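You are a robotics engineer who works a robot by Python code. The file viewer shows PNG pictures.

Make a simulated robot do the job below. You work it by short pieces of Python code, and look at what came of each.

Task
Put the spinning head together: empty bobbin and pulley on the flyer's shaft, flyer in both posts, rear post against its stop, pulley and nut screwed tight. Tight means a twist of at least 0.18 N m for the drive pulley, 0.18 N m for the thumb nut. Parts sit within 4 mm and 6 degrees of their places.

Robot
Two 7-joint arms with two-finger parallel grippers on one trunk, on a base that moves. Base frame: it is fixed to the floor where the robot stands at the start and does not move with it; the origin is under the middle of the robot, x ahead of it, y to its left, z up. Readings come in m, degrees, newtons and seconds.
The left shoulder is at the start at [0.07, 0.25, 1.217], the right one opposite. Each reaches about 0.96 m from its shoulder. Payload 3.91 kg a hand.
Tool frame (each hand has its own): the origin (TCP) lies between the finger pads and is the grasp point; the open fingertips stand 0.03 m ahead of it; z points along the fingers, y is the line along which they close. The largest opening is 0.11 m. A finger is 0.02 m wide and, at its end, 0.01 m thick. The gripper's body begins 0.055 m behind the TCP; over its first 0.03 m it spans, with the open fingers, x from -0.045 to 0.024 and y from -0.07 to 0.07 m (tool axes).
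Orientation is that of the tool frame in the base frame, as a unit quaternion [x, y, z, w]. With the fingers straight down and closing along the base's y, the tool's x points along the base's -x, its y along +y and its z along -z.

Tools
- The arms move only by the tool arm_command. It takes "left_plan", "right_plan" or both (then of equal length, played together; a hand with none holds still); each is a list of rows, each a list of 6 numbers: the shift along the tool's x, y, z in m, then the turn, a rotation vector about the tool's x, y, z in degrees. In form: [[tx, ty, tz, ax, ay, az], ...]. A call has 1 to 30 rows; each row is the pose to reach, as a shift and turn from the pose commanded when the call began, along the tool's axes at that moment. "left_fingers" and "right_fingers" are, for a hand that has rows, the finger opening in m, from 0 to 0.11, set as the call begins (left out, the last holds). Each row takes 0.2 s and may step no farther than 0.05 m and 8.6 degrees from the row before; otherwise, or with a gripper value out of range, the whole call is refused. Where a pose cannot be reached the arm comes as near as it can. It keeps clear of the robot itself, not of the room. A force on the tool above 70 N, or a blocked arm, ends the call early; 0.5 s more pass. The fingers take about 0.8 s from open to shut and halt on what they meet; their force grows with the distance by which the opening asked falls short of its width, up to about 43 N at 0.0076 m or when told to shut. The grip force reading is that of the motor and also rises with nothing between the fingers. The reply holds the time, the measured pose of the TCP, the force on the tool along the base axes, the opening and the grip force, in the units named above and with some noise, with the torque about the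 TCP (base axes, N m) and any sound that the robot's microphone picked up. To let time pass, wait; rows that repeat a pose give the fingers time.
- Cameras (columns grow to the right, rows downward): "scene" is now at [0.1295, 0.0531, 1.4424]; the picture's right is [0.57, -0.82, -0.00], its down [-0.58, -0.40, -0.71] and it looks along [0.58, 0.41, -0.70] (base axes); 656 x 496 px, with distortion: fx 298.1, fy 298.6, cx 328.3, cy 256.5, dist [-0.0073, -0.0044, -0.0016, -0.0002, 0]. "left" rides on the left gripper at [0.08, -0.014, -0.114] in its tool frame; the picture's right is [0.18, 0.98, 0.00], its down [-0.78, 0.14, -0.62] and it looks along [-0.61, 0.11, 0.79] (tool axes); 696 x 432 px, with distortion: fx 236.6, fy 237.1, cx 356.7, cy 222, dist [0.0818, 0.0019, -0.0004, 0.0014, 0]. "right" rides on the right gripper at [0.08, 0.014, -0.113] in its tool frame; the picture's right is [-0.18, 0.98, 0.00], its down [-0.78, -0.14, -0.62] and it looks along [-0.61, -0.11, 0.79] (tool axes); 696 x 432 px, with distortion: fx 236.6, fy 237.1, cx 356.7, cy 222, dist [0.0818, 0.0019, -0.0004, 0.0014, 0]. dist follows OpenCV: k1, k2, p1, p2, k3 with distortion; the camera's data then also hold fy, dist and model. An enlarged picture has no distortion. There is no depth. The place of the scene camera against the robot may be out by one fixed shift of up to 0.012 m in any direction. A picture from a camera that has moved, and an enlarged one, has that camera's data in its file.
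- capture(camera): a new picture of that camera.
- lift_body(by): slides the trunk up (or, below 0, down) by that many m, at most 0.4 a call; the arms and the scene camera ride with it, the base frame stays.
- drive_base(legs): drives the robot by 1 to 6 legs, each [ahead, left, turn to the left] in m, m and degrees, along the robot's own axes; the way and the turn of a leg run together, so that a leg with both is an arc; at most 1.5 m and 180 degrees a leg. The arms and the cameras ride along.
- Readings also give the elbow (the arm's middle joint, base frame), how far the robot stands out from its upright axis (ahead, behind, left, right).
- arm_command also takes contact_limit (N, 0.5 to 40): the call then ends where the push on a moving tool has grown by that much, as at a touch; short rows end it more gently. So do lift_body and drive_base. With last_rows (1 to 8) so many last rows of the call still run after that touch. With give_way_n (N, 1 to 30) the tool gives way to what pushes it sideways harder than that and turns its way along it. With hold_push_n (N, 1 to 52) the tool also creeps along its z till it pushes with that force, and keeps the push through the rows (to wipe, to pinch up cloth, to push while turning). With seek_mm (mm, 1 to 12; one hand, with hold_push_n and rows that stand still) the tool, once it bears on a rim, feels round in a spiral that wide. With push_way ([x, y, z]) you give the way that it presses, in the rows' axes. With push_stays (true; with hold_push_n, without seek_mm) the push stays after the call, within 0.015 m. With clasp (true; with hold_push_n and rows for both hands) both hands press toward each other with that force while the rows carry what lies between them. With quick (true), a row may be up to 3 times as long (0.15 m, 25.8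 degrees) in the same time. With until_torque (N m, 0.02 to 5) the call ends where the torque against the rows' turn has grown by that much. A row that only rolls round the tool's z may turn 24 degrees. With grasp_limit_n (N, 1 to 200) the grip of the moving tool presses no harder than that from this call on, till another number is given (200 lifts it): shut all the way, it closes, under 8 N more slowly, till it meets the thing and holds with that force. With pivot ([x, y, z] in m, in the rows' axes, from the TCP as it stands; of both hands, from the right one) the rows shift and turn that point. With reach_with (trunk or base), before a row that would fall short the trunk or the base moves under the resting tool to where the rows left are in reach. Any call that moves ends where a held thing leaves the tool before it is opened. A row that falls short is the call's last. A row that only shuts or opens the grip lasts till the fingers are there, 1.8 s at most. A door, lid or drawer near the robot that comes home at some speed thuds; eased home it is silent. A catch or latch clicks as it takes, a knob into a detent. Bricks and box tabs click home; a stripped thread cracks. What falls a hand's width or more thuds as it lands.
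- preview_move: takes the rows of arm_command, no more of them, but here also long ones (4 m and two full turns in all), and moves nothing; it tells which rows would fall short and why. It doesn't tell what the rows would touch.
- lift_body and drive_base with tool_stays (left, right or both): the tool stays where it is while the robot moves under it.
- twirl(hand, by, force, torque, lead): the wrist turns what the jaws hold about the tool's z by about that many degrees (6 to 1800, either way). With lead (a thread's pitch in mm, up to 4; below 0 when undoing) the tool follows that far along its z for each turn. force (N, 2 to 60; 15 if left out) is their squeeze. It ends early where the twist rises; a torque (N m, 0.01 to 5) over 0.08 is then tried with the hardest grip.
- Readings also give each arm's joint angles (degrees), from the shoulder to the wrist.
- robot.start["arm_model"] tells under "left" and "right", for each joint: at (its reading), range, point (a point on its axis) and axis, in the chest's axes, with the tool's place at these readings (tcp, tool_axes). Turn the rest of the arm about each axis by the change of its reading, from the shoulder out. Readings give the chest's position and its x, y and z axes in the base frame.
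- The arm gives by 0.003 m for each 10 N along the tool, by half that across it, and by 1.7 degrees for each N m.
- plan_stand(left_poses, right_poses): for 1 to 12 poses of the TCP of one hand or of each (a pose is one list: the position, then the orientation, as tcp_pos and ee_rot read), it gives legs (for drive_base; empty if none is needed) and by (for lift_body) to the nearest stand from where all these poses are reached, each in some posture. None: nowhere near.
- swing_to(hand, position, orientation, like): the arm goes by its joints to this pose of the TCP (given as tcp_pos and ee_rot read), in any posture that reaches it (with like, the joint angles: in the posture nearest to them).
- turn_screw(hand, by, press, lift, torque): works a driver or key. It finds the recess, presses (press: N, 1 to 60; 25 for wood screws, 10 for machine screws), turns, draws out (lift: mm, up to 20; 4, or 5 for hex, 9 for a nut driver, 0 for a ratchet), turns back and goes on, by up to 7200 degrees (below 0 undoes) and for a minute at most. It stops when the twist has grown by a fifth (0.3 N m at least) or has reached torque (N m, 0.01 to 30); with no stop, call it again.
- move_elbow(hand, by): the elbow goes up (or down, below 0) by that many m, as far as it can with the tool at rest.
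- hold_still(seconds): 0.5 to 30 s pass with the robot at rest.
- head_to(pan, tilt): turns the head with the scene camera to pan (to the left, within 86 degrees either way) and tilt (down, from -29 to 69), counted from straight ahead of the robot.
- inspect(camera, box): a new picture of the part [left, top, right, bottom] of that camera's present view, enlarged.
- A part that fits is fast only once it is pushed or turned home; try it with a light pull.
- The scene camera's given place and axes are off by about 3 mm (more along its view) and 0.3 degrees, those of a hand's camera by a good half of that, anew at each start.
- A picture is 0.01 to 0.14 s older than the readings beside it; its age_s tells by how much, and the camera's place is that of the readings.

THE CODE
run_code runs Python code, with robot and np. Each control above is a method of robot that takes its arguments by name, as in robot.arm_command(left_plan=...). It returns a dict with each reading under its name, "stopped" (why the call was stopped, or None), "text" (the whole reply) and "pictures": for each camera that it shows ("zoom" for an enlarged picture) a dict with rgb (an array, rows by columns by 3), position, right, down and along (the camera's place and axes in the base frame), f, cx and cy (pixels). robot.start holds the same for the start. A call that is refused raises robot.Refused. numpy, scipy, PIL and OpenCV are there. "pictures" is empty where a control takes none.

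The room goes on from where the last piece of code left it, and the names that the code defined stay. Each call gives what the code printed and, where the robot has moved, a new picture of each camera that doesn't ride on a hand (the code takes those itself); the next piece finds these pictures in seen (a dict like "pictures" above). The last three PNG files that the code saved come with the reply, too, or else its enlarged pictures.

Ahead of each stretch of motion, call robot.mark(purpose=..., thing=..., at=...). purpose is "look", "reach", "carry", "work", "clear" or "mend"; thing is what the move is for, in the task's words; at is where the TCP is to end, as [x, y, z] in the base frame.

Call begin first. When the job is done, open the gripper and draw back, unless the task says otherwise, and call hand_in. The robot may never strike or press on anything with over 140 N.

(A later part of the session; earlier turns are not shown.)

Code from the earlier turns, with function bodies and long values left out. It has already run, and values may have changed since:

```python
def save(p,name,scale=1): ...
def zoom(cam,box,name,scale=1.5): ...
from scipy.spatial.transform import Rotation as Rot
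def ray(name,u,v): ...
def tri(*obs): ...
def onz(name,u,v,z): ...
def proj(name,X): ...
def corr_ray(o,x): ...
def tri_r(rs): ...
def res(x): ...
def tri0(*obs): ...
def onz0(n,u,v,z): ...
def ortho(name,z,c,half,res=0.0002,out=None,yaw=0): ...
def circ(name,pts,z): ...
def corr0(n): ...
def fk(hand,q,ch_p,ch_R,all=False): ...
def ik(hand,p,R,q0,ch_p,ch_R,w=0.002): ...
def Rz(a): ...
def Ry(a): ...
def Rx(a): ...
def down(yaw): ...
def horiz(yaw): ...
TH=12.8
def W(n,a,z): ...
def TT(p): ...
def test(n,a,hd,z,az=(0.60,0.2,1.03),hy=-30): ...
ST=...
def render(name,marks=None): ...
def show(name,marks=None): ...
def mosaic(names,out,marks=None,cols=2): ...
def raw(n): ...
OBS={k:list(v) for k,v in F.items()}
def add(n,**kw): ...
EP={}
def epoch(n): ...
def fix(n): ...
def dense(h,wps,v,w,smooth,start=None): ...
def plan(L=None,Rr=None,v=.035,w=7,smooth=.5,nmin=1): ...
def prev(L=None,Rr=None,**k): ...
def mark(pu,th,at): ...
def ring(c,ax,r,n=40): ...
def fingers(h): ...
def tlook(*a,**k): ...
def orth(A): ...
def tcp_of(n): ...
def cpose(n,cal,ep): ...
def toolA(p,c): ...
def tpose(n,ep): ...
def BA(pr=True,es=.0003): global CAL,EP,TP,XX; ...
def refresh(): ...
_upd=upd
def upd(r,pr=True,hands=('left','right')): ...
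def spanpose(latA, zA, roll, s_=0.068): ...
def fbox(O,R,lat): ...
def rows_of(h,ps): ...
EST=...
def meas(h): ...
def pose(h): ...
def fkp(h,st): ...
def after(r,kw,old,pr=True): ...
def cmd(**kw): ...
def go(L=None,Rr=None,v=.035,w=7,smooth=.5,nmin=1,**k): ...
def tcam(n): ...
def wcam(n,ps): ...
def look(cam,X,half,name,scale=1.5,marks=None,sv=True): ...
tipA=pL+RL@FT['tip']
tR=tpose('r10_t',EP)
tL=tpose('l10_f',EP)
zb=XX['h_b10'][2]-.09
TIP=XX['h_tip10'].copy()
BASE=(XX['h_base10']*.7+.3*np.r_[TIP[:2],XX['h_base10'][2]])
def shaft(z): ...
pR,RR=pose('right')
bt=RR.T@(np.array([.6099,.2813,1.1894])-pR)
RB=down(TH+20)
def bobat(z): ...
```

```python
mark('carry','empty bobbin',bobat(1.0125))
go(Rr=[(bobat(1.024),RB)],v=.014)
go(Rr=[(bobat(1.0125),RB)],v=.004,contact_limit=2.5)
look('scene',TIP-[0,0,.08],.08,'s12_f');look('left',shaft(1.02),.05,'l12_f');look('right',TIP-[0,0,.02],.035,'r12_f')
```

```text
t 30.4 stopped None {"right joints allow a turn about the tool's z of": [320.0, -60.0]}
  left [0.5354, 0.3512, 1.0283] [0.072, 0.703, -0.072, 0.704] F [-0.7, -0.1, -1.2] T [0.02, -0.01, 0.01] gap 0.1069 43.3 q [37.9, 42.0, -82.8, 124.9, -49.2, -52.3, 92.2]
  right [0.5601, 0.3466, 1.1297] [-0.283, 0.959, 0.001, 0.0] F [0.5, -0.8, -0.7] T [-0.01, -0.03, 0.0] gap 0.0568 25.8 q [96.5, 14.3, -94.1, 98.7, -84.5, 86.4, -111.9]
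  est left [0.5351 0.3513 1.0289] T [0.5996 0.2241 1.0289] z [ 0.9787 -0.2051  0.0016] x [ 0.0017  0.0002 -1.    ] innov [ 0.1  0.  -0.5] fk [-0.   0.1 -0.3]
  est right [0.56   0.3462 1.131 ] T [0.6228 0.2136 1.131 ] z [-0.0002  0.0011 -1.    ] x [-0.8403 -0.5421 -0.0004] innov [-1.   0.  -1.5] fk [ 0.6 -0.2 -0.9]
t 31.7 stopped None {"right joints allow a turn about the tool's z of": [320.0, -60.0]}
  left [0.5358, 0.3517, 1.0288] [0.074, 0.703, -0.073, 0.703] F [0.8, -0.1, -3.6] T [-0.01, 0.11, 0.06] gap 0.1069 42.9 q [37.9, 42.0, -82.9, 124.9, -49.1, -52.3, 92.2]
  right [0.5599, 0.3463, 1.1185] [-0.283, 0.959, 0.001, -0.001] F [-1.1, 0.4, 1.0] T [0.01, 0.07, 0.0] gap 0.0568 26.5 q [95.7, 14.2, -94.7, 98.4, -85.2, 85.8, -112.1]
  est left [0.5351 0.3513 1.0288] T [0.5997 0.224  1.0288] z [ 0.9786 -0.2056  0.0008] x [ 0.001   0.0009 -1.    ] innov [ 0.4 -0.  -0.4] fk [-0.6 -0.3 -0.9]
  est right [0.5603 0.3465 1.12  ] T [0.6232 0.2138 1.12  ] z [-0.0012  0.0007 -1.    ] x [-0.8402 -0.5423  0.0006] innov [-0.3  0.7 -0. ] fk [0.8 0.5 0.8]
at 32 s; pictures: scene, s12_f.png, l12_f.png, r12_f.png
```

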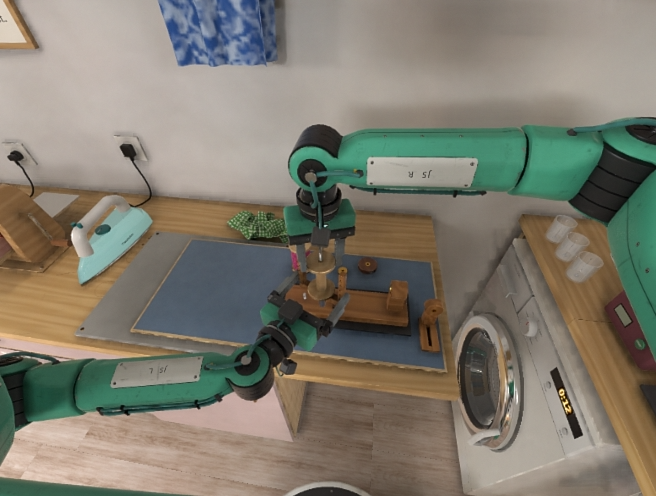

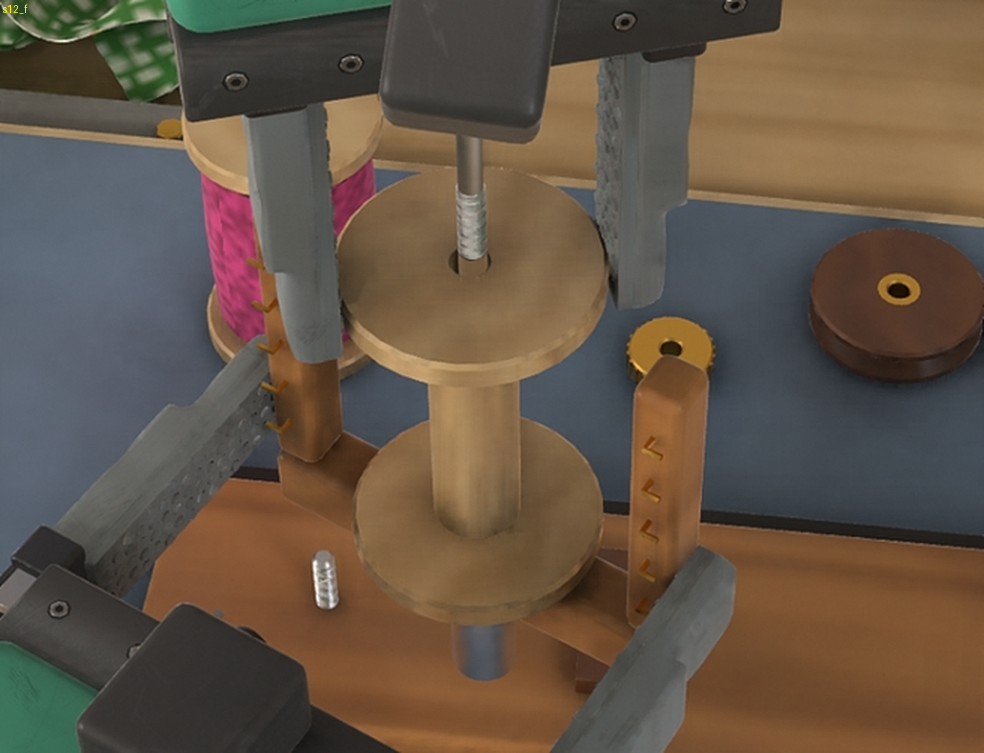

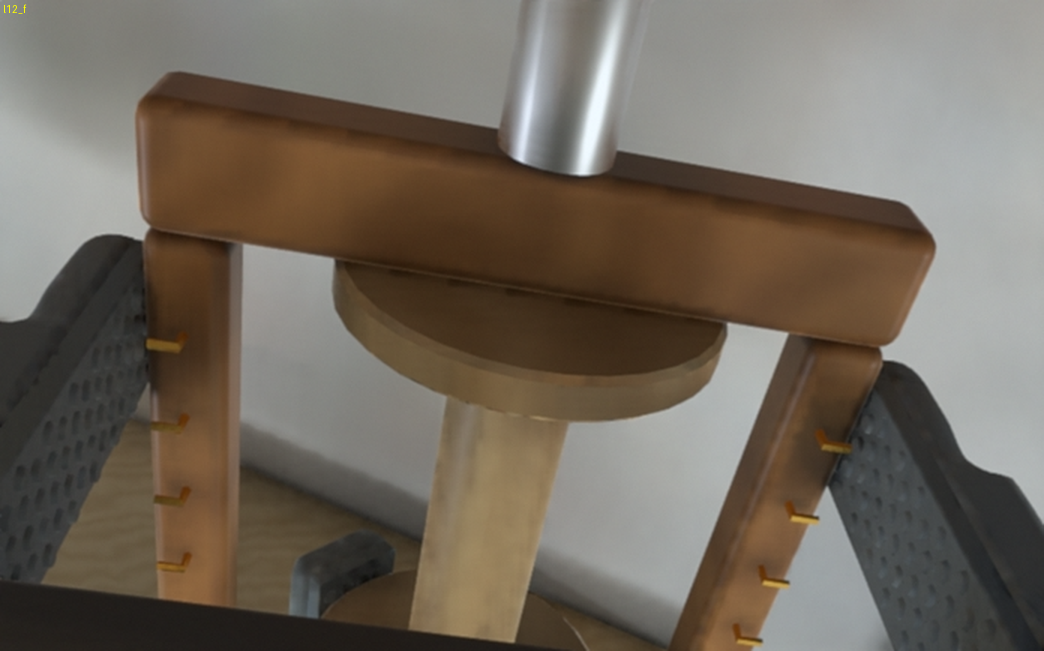

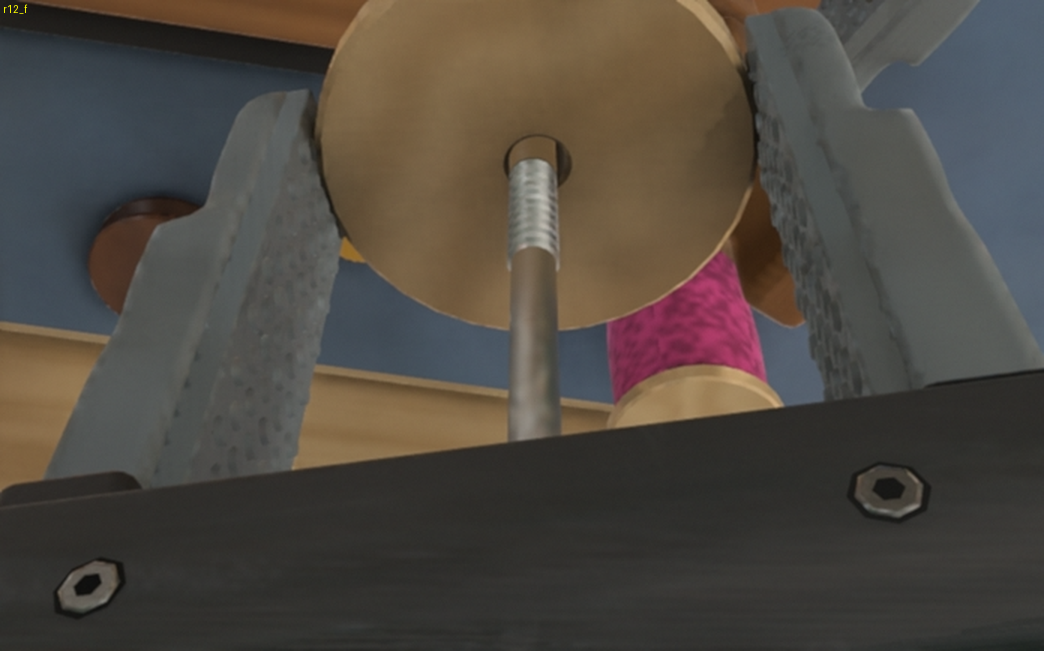

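```python
pR,RR=pose('right');SEAT=(pR.copy(),RR.copy(),dict(ST))
mark('clear','empty bobbin',pR+[0,0,.09])
cmd(right_plan=[[0]*6],right_fingers=.072)
gP=np.r_[XX['pul'][:2],.9125];RP=down(TH)
mark('reach','drive pulley',gP)
go(Rr=[(pR+[0,0,.095],RR),(W(.79,.125,1.15),down(TH+5)),(gP+[0,0,.09],RP),(gP+[0,0,.022],RP)])
look('right',XX['pul'],.045,'r13_p',marks=[XX['pul']]);look('scene',XX['pul'],.05,'s13_p',marks=[XX['pul']]+fingers('right'));look('scene',TIP-[0,0,.03],.045,'s13_t',marks=[TIP,XX['fb']])
```

```text
t 32.3 stopped None {'left_mean force': [0.17, -0.31, -2.46], 'right_mean force': [-0.08, -0.01, 0.7], "right joints allow a turn about the tool's z of": [320.0, -60.0]}
  left [0.5354, 0.3508, 1.0284] [0.074, 0.703, -0.074, 0.703] F [0.6, -0.3, -1.4] T [0.01, 0.06, 0.04] gap 0.1069 42.6 q [38.0, 42.0, -82.8, 124.9, -49.2, -52.3, 92.2]
  right [0.558, 0.3467, 1.1203] [-0.283, 0.959, 0.0, -0.001] F [0.2, -0.6, 0.4] T [-0.04, 0.0, 0.03] gap 0.0718 0.1 q [95.6, 14.2, -94.7, 98.5, -85.1, 85.9, -112.0]
  est left [0.5353 0.3513 1.0288] T [0.5999 0.224  1.0288] z [ 0.9785 -0.2061  0.0007] x [ 0.0009  0.0007 -1.    ] innov [ 0.9 -0.2 -0.1] fk [1.  0.4 1.7]
  est right [0.5598 0.3467 1.1203] T [0.6227 0.214  1.1203] z [-0.0019  0.0003 -1.    ] x [-0.84   -0.5426  0.0014] innov [-1.4  0.4  0.8] fk [-1.1 -0.7 -0.8]
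t 36.5 stopped None {"right joints allow a turn about the tool's z of": [300.0, -40.0]}
  left [0.5354, 0.3507, 1.0281] [0.074, 0.702, -0.073, 0.704] F [0.7, 0.4, -1.0] T [0.01, 0.04, 0.05] gap 0.1069 42.7 q [38.0, 42.1, -82.8, 125.0, -49.1, -52.4, 92.1]
  right [0.7689, 0.2902, 0.9335] [-0.114, 0.993, -0.001, 0.001] F [-0.9, 0.2, -0.7] T [0.03, -0.01, -0.02] gap 0.0718 0.1 q [80.1, 14.8, -100.2, 62.6, -93.3, 74.3, -127.0]
  est left [0.5355 0.3512 1.0287] T [0.6    0.2239 1.0287] z [ 0.9786 -0.206   0.0011] x [ 0.0013  0.001  -1.    ] innov [ 0.8 -0.3 -0.4] fk [ 0.5 -0.8 -0.3]
  est right [0.7697 0.2906 0.9341] T [0.8149 0.1129 0.9341] z [ 0.0011 -0.0013 -1.    ] x [-0.9743 -0.2251 -0.0007] innov [-2.  -0.5 -0.6] fk [ 0.1 -1.4  1.5]
at 37 s; pictures: scene, r13_p.png, s13_p.png, s13_t.png
```

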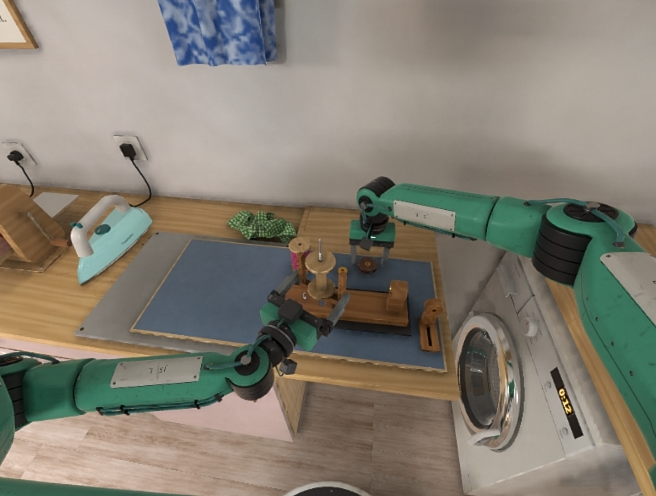

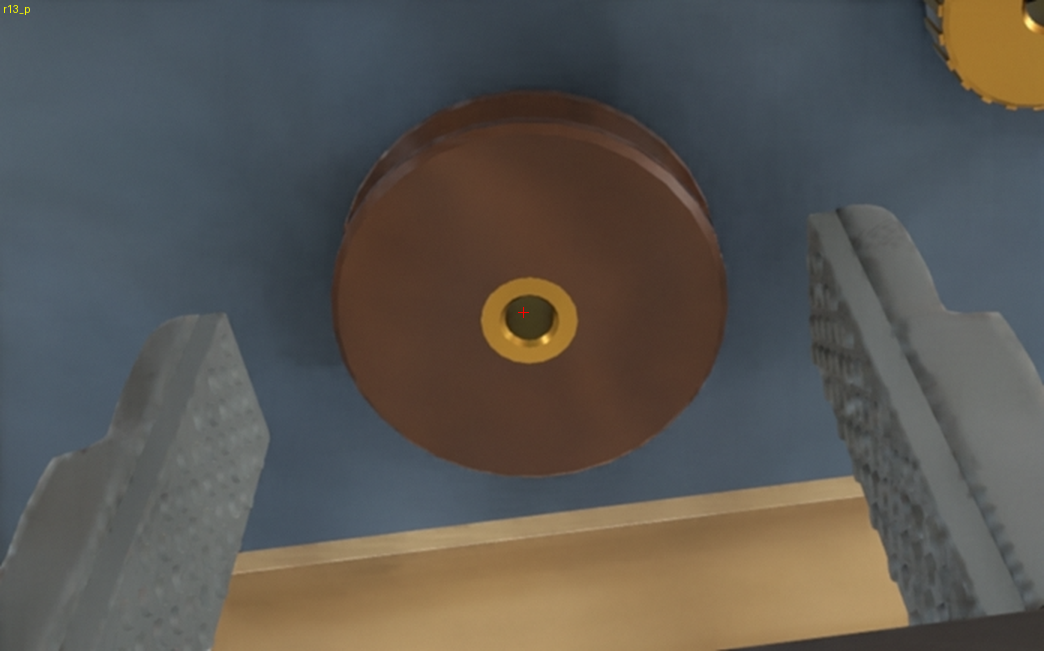

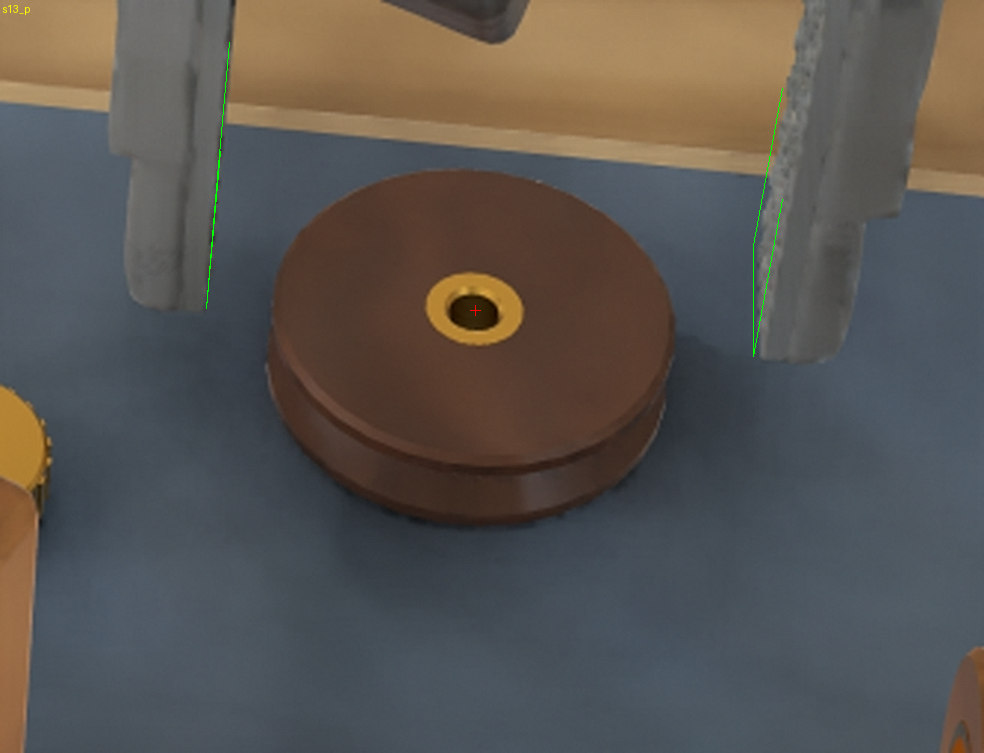

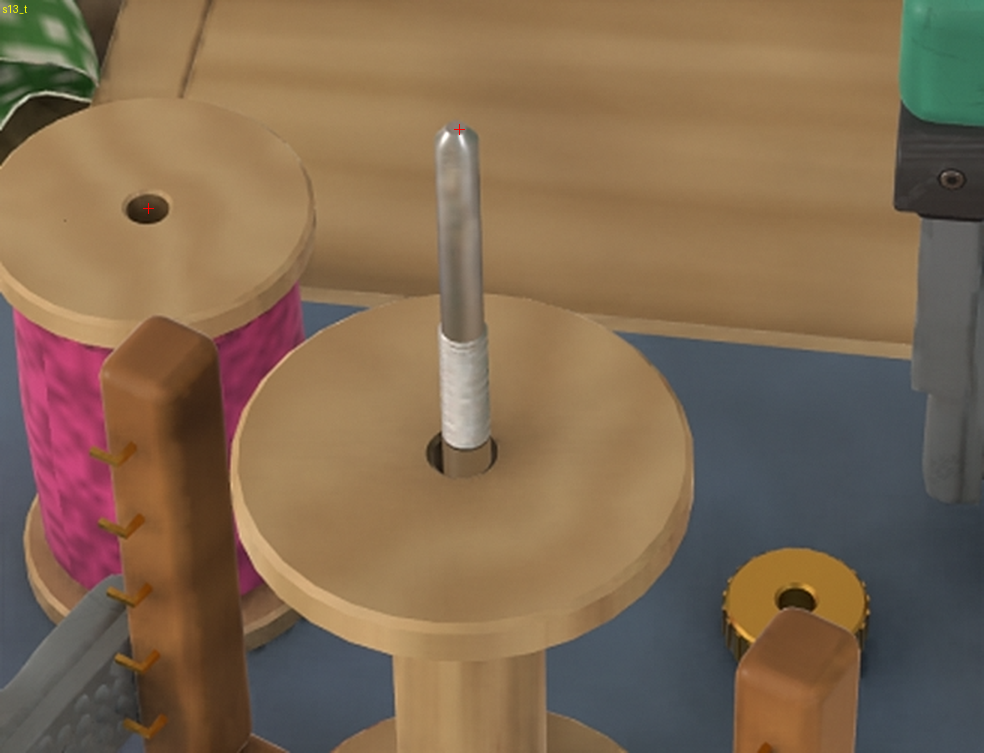

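```python
def ftip(h,sg,near=1):return np.array([near*TP[0],sg*(ST[h+'_finger_gap']/2+TP[1]),TP[2]])
def locate(h,sc=(),hc=(),prior=.001):
    p0,R=pose(h);A=np.eye(3)/prior**2;b=A@p0
    for n,q,uv in sc:
        o,d=ray(n,*uv);M=(np.eye(3)-np.outer(d,d))/.0004**2;A=A+M;b=b+M@(o-R@q)
    for n,X,uv in hc:
        o,d=ray(tcam(n),*uv);d=R@d;M=(np.eye(3)-np.outer(d,d))/.0003**2;A=A+M;b=b+M@(X-R@o)
    p=np.linalg.solve(A,b);print('locate',h,p,((p-p0)*1000).round(1));EST[h]=(p,R)
locate('right',[('s13_p',ftip('right',1),(204,310)),('s13_p',ftip('right',-1),(761,358))],[('r13_p',XX['pul'],(529,320))])
for z in(.037,.038,.039):print(z,circ(tcam('r13_p'),[(333,300),(727,300),(530,477),(400,433),(660,431)],z))
mark('reach','drive pulley',gP)
go(Rr=[(gP,RP)],v=.008,contact_limit=3)
cmd(right_plan=[[0]*6],right_fingers=.048)
p,R=pose('right')
look('right',XX['pul'],.04,'r14_p',marks=[p+R@[0,0,.0165]]);look('scene',XX['pul'],.04,'s14_p',marks=[XX['pul']]+fingers('right'))
```

```text
locate right [0.7688 0.29   0.9342] [-0.9 -0.6  0. ]
0.037 (array([-0.0016,  0.0009]), np.float64(0.052528512262105094), array([-0.0016,  0.0382,  0.0956, -0.0381, -0.0945]))
0.038 (array([-0.0021,  0.0008]), np.float64(0.052880616170146555), array([-0.0017,  0.0385,  0.0963, -0.0384, -0.0951]))
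0.039 (array([-0.0026,  0.0007]), np.float64(0.05323272007818802), array([-0.0017,  0.0387,  0.0969, -0.0387, -0.0957]))
t 38.0 stopped None {"right joints allow a turn about the tool's z of": [300.0, -40.0]}
  left [0.5354, 0.3507, 1.0282] [0.075, 0.703, -0.074, 0.704] F [-0.2, 0.0, -2.5] T [-0.01, 0.03, -0.03] gap 0.1069 42.9 q [38.0, 42.1, -82.8, 125.1, -49.1, -52.4, 92.1]
  right [0.774, 0.2905, 0.9142] [-0.11, 0.994, -0.002, 0.001] F [-0.1, -0.3, 0.4] T [0.01, 0.01, -0.03] gap 0.0718 0.1 q [78.5, 13.6, -100.5, 59.6, -93.7, 73.0, -128.1]
  est left [0.5356 0.3512 1.0287] T [0.6001 0.2238 1.0287] z [ 0.9784 -0.2066  0.001 ] x [ 0.0013  0.0012 -1.    ] innov [ 0.6 -0.2 -0.2] fk [-0.5 -0.4  0.6]
  est right [0.7721 0.2909 0.9131] T [0.8173 0.1126 0.9131] z [ 0.0012 -0.0018 -1.    ] x [-0.9755 -0.2202 -0.0008] innov [ 3.1 -0.3  1.7] fk [2.2 0.1 2.2]
t 39.1 stopped None {'left_mean force': [-0.19, 0.1, -1.83], 'right_mean force': [0.21, 0.06, 0.19], "right joints allow a turn about the tool's z of": [300.0, -40.0]}
  left [0.5354, 0.3506, 1.0282] [0.073, 0.703, -0.072, 0.704] F [0.1, 0.7, -2.2] T [0.03, 0.03, -0.01] gap 0.1069 42.4 q [38.0, 42.1, -82.8, 125.0, -49.1, -52.4, 92.1]
  right [0.7739, 0.2908, 0.9137] [-0.111, 0.994, 0.0, -0.001] F [-0.3, 0.4, 1.0] T [0.0, -0.04, 0.02] gap 0.053 25.4 q [78.4, 13.6, -100.3, 59.4, -93.5, 73.0, -128.4]
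  est left [0.5357 0.3511 1.0286] T [0.6002 0.2237 1.0286] z [ 0.9787 -0.2054  0.0009] x [ 0.0012  0.0013 -1.    ] innov [ 0.4 -0.2 -0.2] fk [ 0.4  0.3 -0.6]
  est right [0.773  0.2907 0.9135] T [0.8182 0.1123 0.9135] z [-0.0004 -0.0013 -1.    ] x [-0.9755 -0.2201  0.0007] innov [ 2.6 -0.4  1.2] fk [ 0.2  0.1 -0. ]
at 39 s; pictures: scene, r14_p.png, s14_p.png
```

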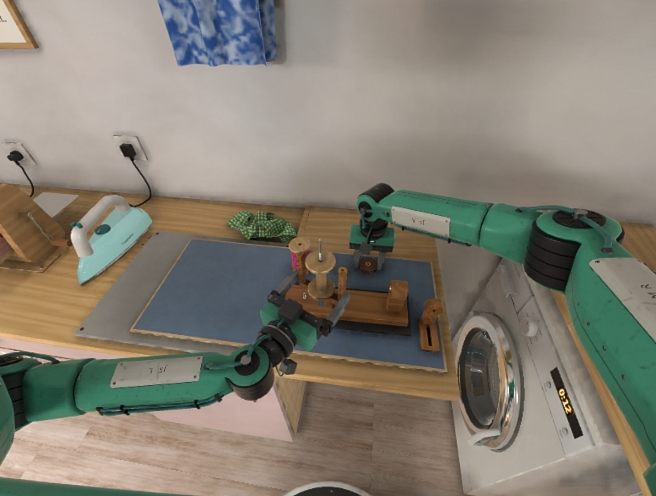

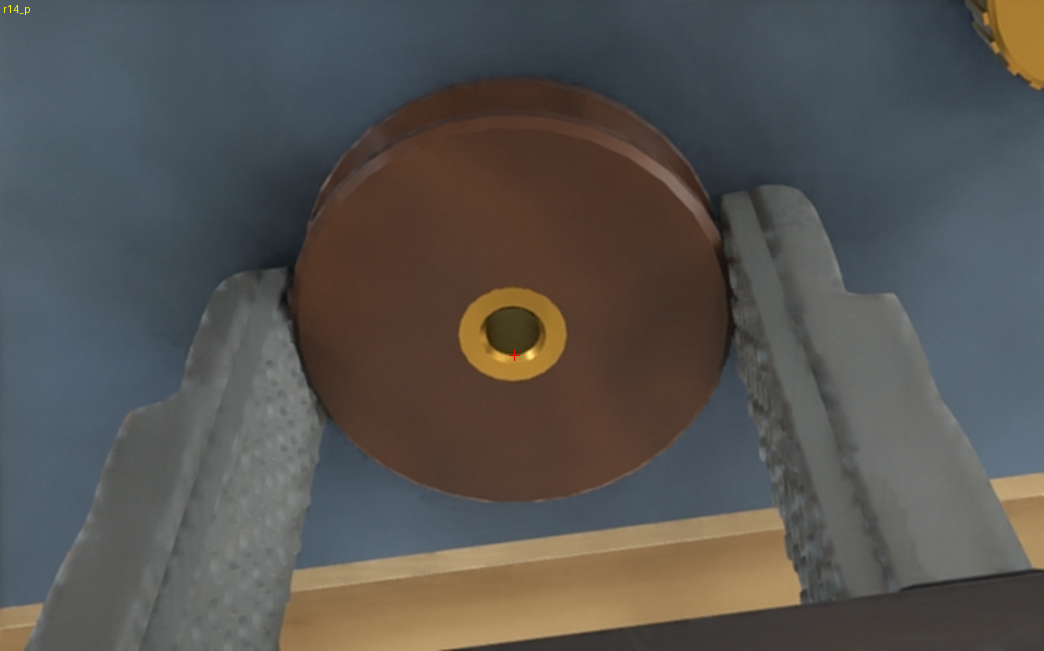

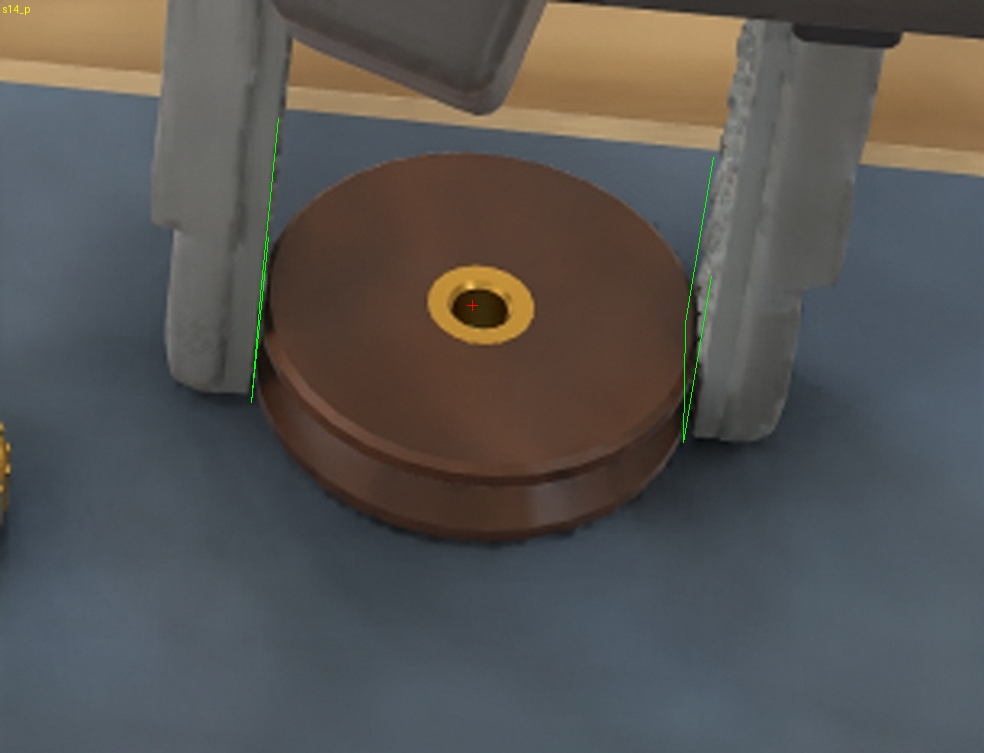

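```python
def after(r,kw,old,pr=True):
    _upd(r,pr);refresh()
    for h in('left','right'):
        p,R=EST[h];pm,Rm=meas(h);dfk=fkp(h,ST)[0]-fkp(h,old)[0];p0=p;pc=None
        if h+'_plan' in kw:
            a=np.array(kw[h+'_plan'][-1]);pc=p+R@a[:3]
        if kw.get('hand')==h or h+'_plan' in kw:
            p=p+dfk;R=Rm;g=.7 if np.linalg.norm(dfk)>.1 else .45
            ERR[h]=np.zeros(3) if (pc is None or r['stopped'] or 'hold_push_n' in kw or 'give_way_n' in kw) else (ERR[h]+(p+g*(pm-p)-pc))*.8
        else:g=.2
        EST[h]=(p+g*(pm-p),orth(R+Rm))
        if pr:print('  est',h,EST[h][0],'T',TT(EST[h][0]),'z',EST[h][1][:,2],'x',EST[h][1][:,0],'innov',((pm-p)*1000).round(1),'err',(ERR[h]*1000).round(1))
    return r
ERR={'left':np.zeros(3),'right':np.array([.0012,-.0005,.001])}
pn=onz('s14_p',481,304.5,XX['pul'][2]);print(pn)
locate('right',[('s14_p',ftip('right',1),(249,393)),('s14_p',ftip('right',-1),(695,437))],[('r14_p',pn,(512.5,334))])
p,R=pose('right');pt=R.T@(pn-p);print('pulley top in tool',pt)
pb=pt+[0,0,.0143]
TIP=onz('s13_t',457,128,TIP[2]-.0002);print(TIP)
def pulat(z):return shaft(z)-RB@pb
mark('carry','drive pulley',pulat(1.125))
go(Rr=[(p+[0,0,.10],R),(W(.77,.135,1.215),down(TH+8)),(pulat(TIP[2]+.03),RB),(pulat(TIP[2]+.007)+ERR['right'],RB)],v=.032)
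p,R=pose('right');print('aim',pulat(TIP[2]+.007))
look('right',p+R@pt,.05,'r15_p',marks=[p+R@pt,ring(shaft(1.1016),[0,0,1],.029)]);look('scene',TIP,.04,'s15_p',marks=[p+R@pt,TIP,shaft(1.125)]+fingers('right'))
```

```text
[0.7714 0.29   0.896 ]
locate right [0.7735 0.2904 0.9139] [ 0.6 -0.3  0.4]
pulley top in tool [0.0021 0.0001 0.0179]
[0.5597 0.3459 1.158 ]
t 43.6 stopped None {"right joints allow a turn about the tool's z of": [320.0, -60.0]}
  left [0.5353, 0.3509, 1.0281] [0.074, 0.703, -0.074, 0.704] F [0.2, -0.3, -2.6] T [0.02, 0.02, 0.01] gap 0.1069 43.0 q [37.9, 42.0, -82.8, 124.8, -49.2, -52.3, 92.3]
  right [0.5632, 0.3479, 1.1946] [-0.283, 0.959, -0.002, 0.002] F [0.0, -0.7, 0.2] T [-0.01, -0.01, -0.03] gap 0.053 25.5 q [100.8, 13.9, -90.0, 96.7, -79.7, 91.4, -113.1]
  est left [0.5357 0.3512 1.0286] T [0.6002 0.2237 1.0286] z [ 0.9786 -0.2059  0.001 ] x [ 0.0012  0.0009 -1.    ] innov [ 0.3  0.1 -0.2] err [0. 0. 0.]
  est right [0.5621 0.3482 1.1939] T [0.6252 0.215  1.1939] z [ 0.0044 -0.0023 -1.    ] x [-0.8394 -0.5436 -0.0024] innov [ 2.2 -0.6  4. ] err [ 0.5  1.  -2.6]
aim [0.5615 0.3469 1.1972]
at 44 s; pictures: scene, r15_p.png, s15_p.png
```

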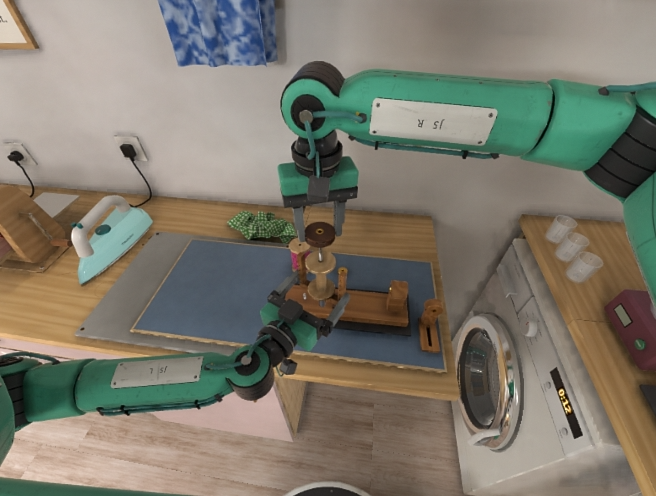

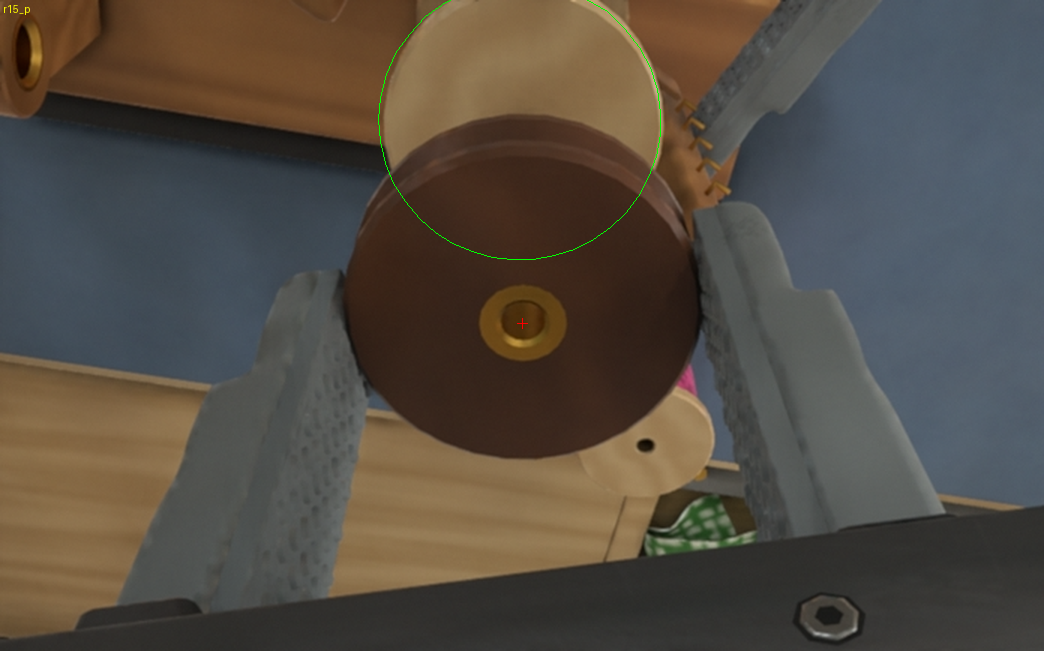

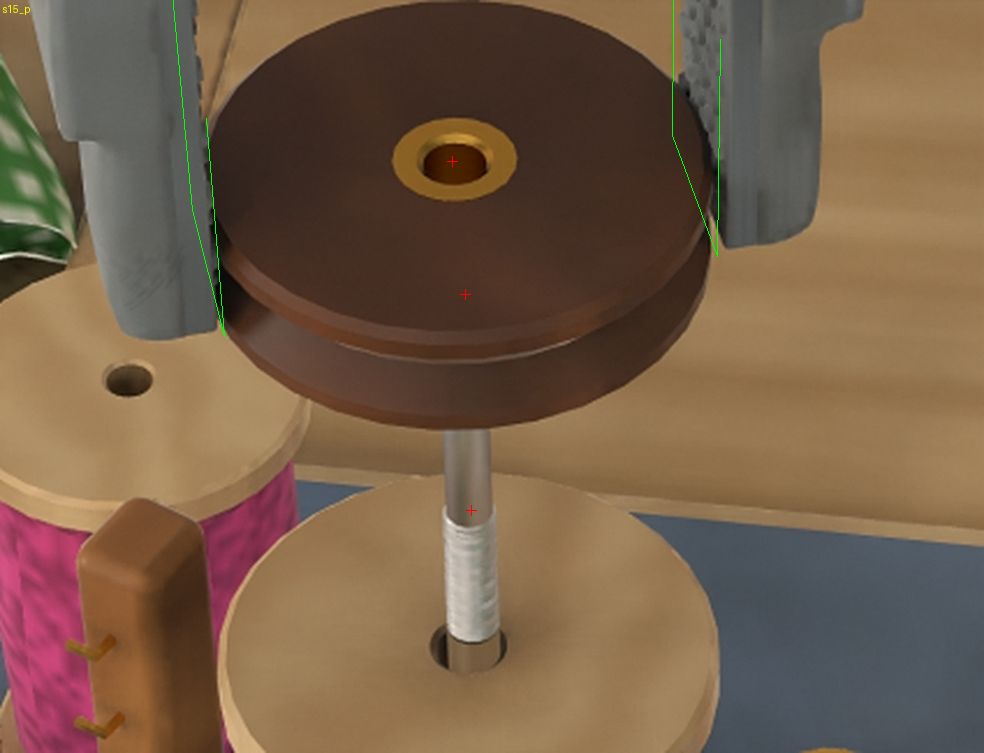

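```python
locate('right',[('s15_p',pt,(454.5,159))],[('r15_p',XX['fb'],(645,446)),('r15_p',XX['fpi'],(28,52))])
mark('carry','drive pulley',pulat(1.124))
go(Rr=[(pulat(1.150),RB),(pulat(1.128),RB)],v=.005,contact_limit=3)
if not ST['stopped']:go(Rr=[(pulat(1.116),RB)],v=.0015,contact_limit=2.5)
p,R=pose('right');print('pulley bottom',p+R@pb)
look('right',p+R@pt,.045,'r16_p',marks=[p+R@pt]);look('scene',shaft(1.13),.045,'s16_p',marks=[p+R@pt,TIP,shaft(1.125)]+fingers('right'))
```

```text
locate right [0.5619 0.3483 1.1947] [-0.2  0.1  0.8]
t 45.8 stopped None {"right joints allow a turn about the tool's z of": [320.0, -60.0]}
  left [0.5372, 0.3513, 1.0278] [0.075, 0.704, -0.072, 0.702] F [0.3, -1.4, -2.8] T [0.12, 0.14, -0.01] gap 0.1069 43.0 q [38.1, 42.0, -82.9, 124.9, -48.7, -52.3, 91.9]
  right [0.5622, 0.347, 1.1624] [-0.281, 0.96, 0.002, -0.001] F [-0.5, 1.6, 0.5] T [0.03, -0.01, -0.03] gap 0.053 25.9 q [98.3, 14.5, -91.6, 97.8, -82.2, 89.1, -112.4]
  est left [0.5359 0.3512 1.0285] T [0.6004 0.2238 1.0285] z [ 0.9785 -0.2065 -0.0014] x [-0.0008  0.003  -1.    ] innov [ 0.8  0.3 -0.7] err [0. 0. 0.]
  est right [0.5627 0.3462 1.1632] T [0.6254 0.2129 1.1632] z [-0.0015  0.0031 -1.    ] x [-0.8424 -0.5389 -0.0004] innov [-0.6  0.4 -0.9] err [1.2 0.2 0.4]
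t 48.6 stopped None {"right joints allow a turn about the tool's z of": [290.0, -60.0]}
  left [0.5371, 0.3514, 1.0279] [0.075, 0.704, -0.072, 0.702] F [1.1, -1.8, -3.0] T [0.12, 0.11, -0.02] gap 0.1069 43.2 q [38.1, 42.0, -82.9, 125.0, -48.7, -52.3, 91.8]
  right [0.5631, 0.3462, 1.1469] [-0.281, 0.96, 0.002, -0.001] F [-1.8, 1.5, 1.4] T [0.05, 0.03, -0.01] gap 0.053 25.3 q [98.0, 14.4, -93.4, 98.0, -82.7, 87.3, -112.3]
  est left [0.536  0.3513 1.0284] T [0.6005 0.2238 1.0284] z [ 0.9784 -0.2067 -0.0022] x [-0.0014  0.004  -1.    ] innov [ 0.5  0.3 -0.4] err [0. 0. 0.]
  est right [0.5628 0.3456 1.1474] T [0.6254 0.2124 1.1474] z [-0.002   0.0033 -1.    ] x [-0.8423 -0.539  -0.0001] innov [ 0.3  2.  -0.2] err [ 1.9 -0.9 -0.3]
pulley bottom [0.5609 0.3447 1.1152]
at 49 s; pictures: scene, r16_p.png, s16_p.png
```

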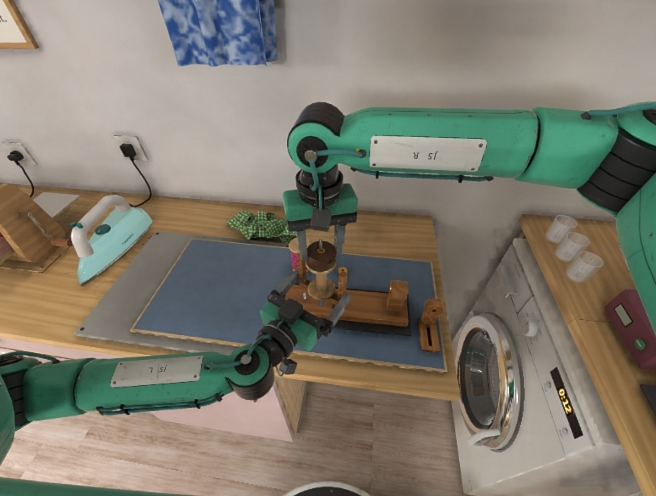

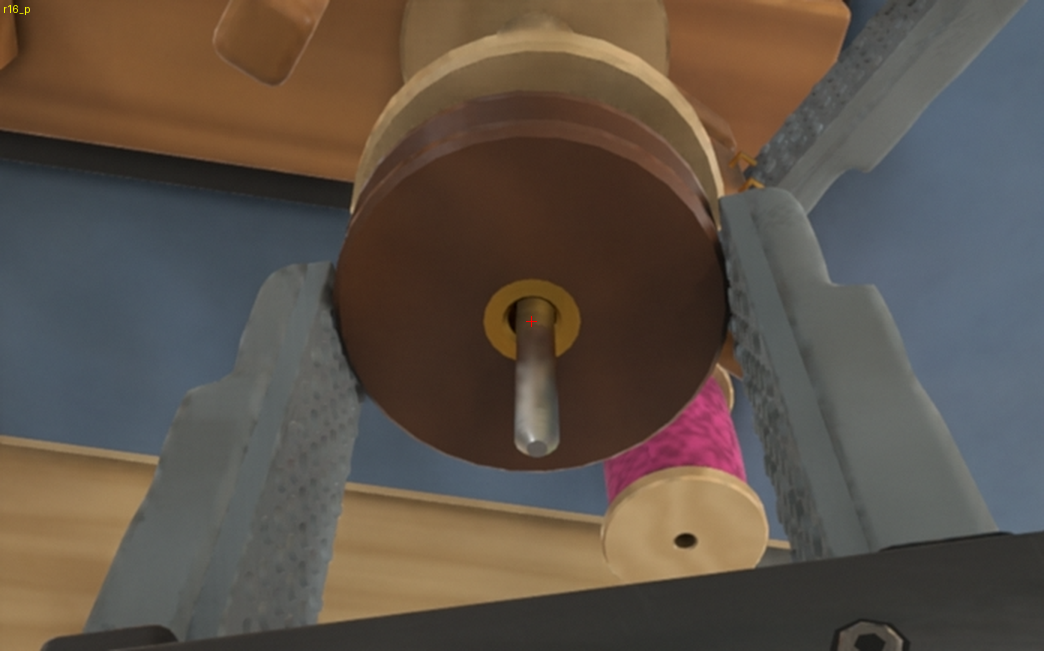

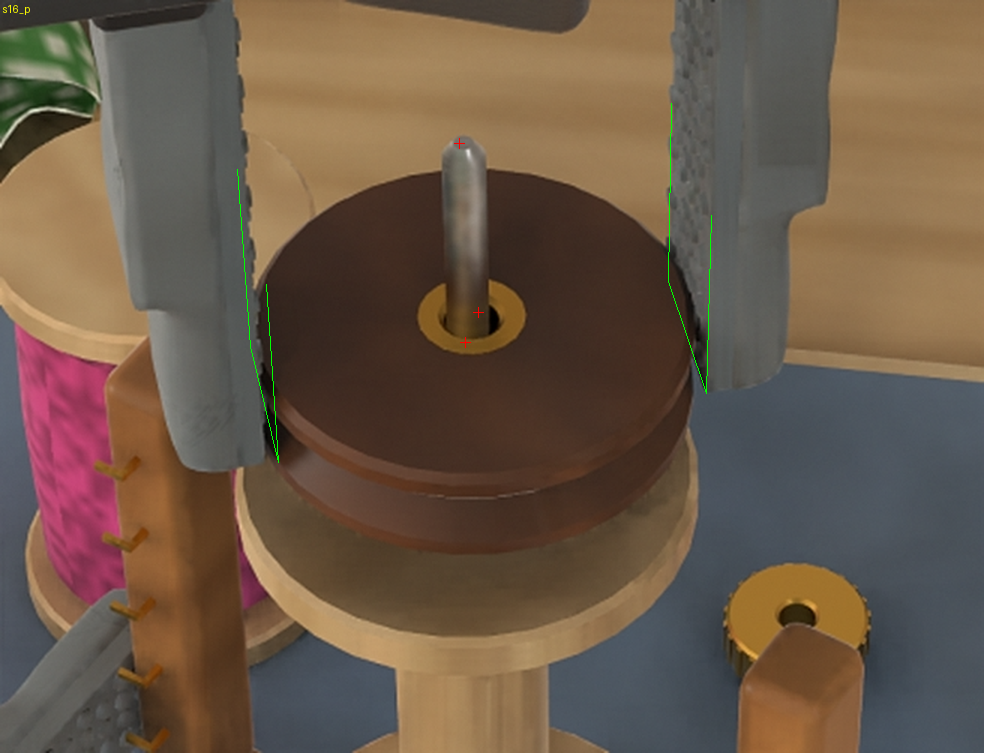

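```python
locate('right',[('s16_p',pt,(471.5,316))],[('r16_p',XX['fb'],(685,540))])
p,R=pose('right');d=np.array([-.001,.0007,0])
cmd(right_plan=rows_of('right',[(p+d*min(1,i/2)-[0,0,.0013*i],RB) for i in range(1,8)]),contact_limit=2.5)
p,R=pose('right');print('pulley bottom',p+R@pb)
look('right',p+R@pt,.045,'r17_p',marks=[p+R@pt]);look('scene',shaft(1.13),.045,'s17_p',marks=[p+R@pt,TIP,shaft(1.125)]+fingers('right'))
print(ST['text'])
```

```text
locate right [0.5631 0.3465 1.1475] [0.3 0.9 0.1]
t 50.4 stopped stopped in row 6 (right hand): the force on the tool changed by as much as was asked; the commanded pose now lies on the row's line, as far along as the tool got {"right joints allow a turn about the tool's z of": [290.0, -60.0], 'stopped in row 6 (right hand)': "the force on the tool changed by as much as was asked; the commanded pose now lies on the row's line, as far along as the tool got"}
  left [0.5359, 0.3525, 1.0281] [0.074, 0.703, -0.073, 0.704] F [0.5, 0.4, -1.9] T [0.0, 0.06, 0.03] gap 0.1069 42.7 q [37.9, 42.1, -82.8, 125.0, -49.2, -52.3, 92.2]
  right [0.5609, 0.3481, 1.1409] [-0.285, 0.958, -0.003, 0.0] F [0.4, -0.4, 0.0] T [0.01, -0.01, 0.0] gap 0.053 25.0 q [97.7, 13.9, -93.8, 97.9, -83.1, 87.4, -112.5]
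  est left [0.5358 0.3514 1.0284] T [0.6004 0.224  1.0284] z [ 0.9785 -0.206  -0.0001] x [ 0.0004  0.0022 -1.    ] innov [-1.   0.7 -0.1] err [0. 0. 0.]
  est right [0.5611 0.3475 1.1419] T [0.6242 0.2145 1.1419] z [ 0.0009 -0.006  -1.    ] x [-0.8377 -0.5461  0.0025] innov [-0.4 -0.6 -0.7] err [0. 0. 0.]
pulley bottom [0.5593 0.3463 1.1097]
time: 50.4
left_tcp_pos: [0.5359, 0.3525, 1.0281]
left_ee_rot: [0.074, 0.703, -0.073, 0.704]
left_wrist_force: [0.5, 0.4, -1.9]
left_torque: [0.0, 0.06, 0.03]
left_finger_gap: 0.1069
left_gripper_force: 42.7
left_joint angles: [37.9, 42.1, -82.8, 125.0, -49.2, -52.3, 92.2]
left_elbow: [0.1742, 0.7164, 1.0528]
right_tcp_pos: [0.5609, 0.3481, 1.1409]
right_ee_rot: [-0.285, 0.958, -0.003, 0.0]
right_wrist_force: [0.4, -0.4, 0.0]
right_torque: [0.01, -0.01, 0.0]
right_finger_gap: 0.053
right_gripper_force: 25.0
right_joint angles: [97.7, 13.9, -93.8, 97.9, -83.1, 87.4, -112.5]
right_elbow: [0.6034, -0.0185, 1.3512]
right joints allow a turn about the tool's z of: [290.0, -60.0]
trunk travel left (down, up): [-0.734, 0.206]
robot x, y, heading: [0.0698, 0.1582, 17.0]
stands out: [0.574, 0.29, 0.577, 0.386]
chest position: [0.074, 0.1592, 1.2976]
chest axes: [[0.9565, 0.2916, -0.0038], [-0.2916, 0.9565, -0.0008], [0.0034, 0.0018, 1.0]]
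head pan, tilt: [3.1, 45.9]
stopped in row 6 (right hand): the force on the tool changed by as much as was asked; the commanded pose now lies on the row's line, as far along as the tool got
at 50 s; pictures: scene, r17_p.png, s17_p.png
```

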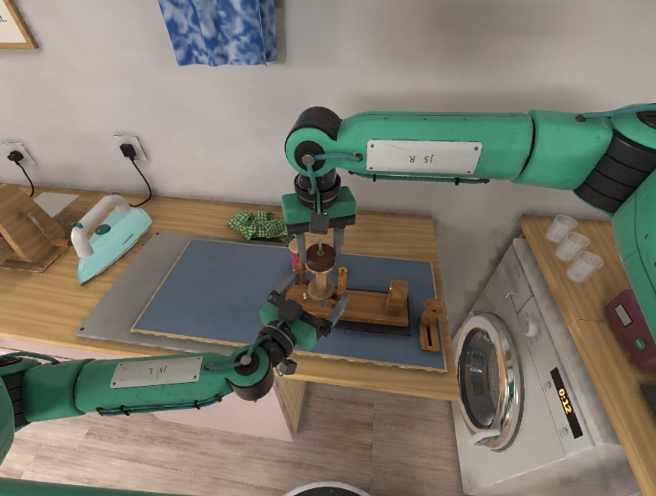

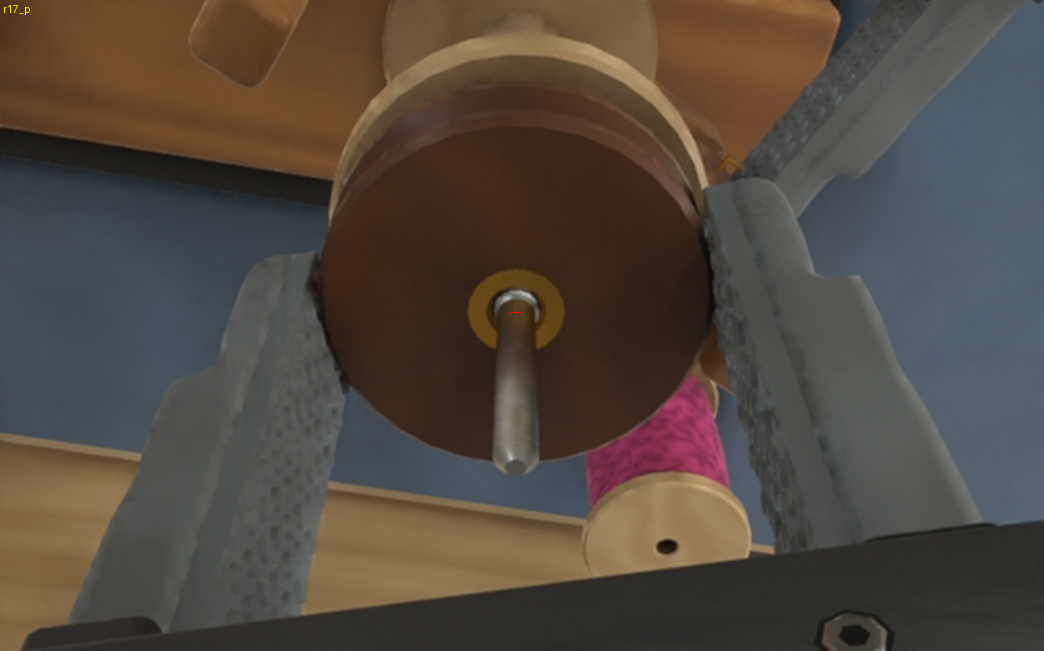

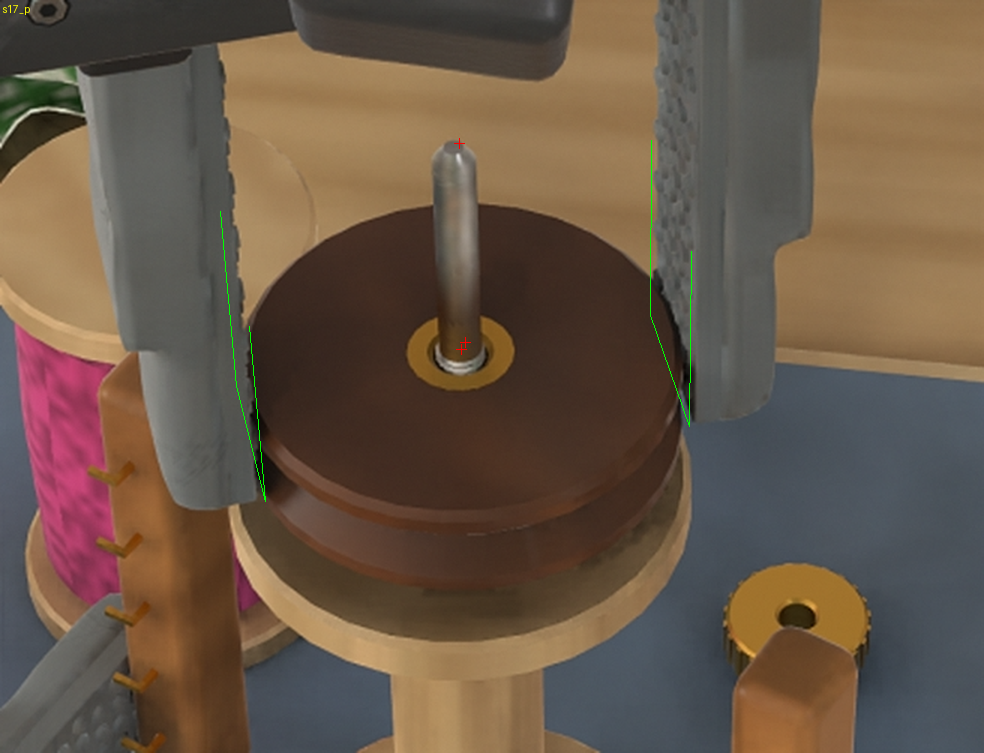

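```python
p,R=pose('right');mark('work','drive pulley',p+R@[.0021,0,.001])
rv=Rot.from_matrix(R.T@RB).as_rotvec(degrees=True)*.5
cmd(right_plan=[[0]*6,[0]*6,[.0021,0,.001,float(rv[0]),float(rv[1]),0]],right_fingers=.062)
p,R=pose('right')
look('right',p+R@pt,.045,'r18_p',marks=[p+R@[0,0,.017],p+R@[0,0,-.017]]);look('scene',shaft(1.13),.045,'s18_p',marks=[p+R@[0,0,.017],TIP]+fingers('right'))
```

```text
t 51.5 stopped None {"right joints allow a turn about the tool's z of": [290.0, -60.0]}
  left [0.536, 0.3523, 1.0281] [0.074, 0.703, -0.073, 0.704] F [0.4, 0.0, -1.7] T [0.04, 0.05, -0.01] gap 0.1069 42.7 q [37.9, 42.1, -82.8, 125.0, -49.1, -52.3, 92.2]
  right [0.5586, 0.3455, 1.1402] [-0.285, 0.958, 0.001, -0.001] F [0.1, 1.2, 0.6] T [0.02, 0.0, 0.0] gap 0.062 0.0 q [97.6, 14.2, -93.6, 98.4, -83.1, 87.1, -112.3]
  est left [0.5357 0.3515 1.0283] T [0.6002 0.2241 1.0283] z [ 0.9786 -0.2058  0.0009] x [ 0.0012  0.0014 -1.    ] innov [-0.7  0.4 -0.1] err [0. 0. 0.]
  est right [0.5593 0.3463 1.1418] T [0.6221 0.2138 1.1418] z [-0.0029  0.0006 -1.    ] x [-0.8376 -0.5463  0.0021] innov [-0.1 -0.7 -1.1] err [-0.1 -0.   0.7]
at 52 s; pictures: scene, r18_p.png, s18_p.png
```

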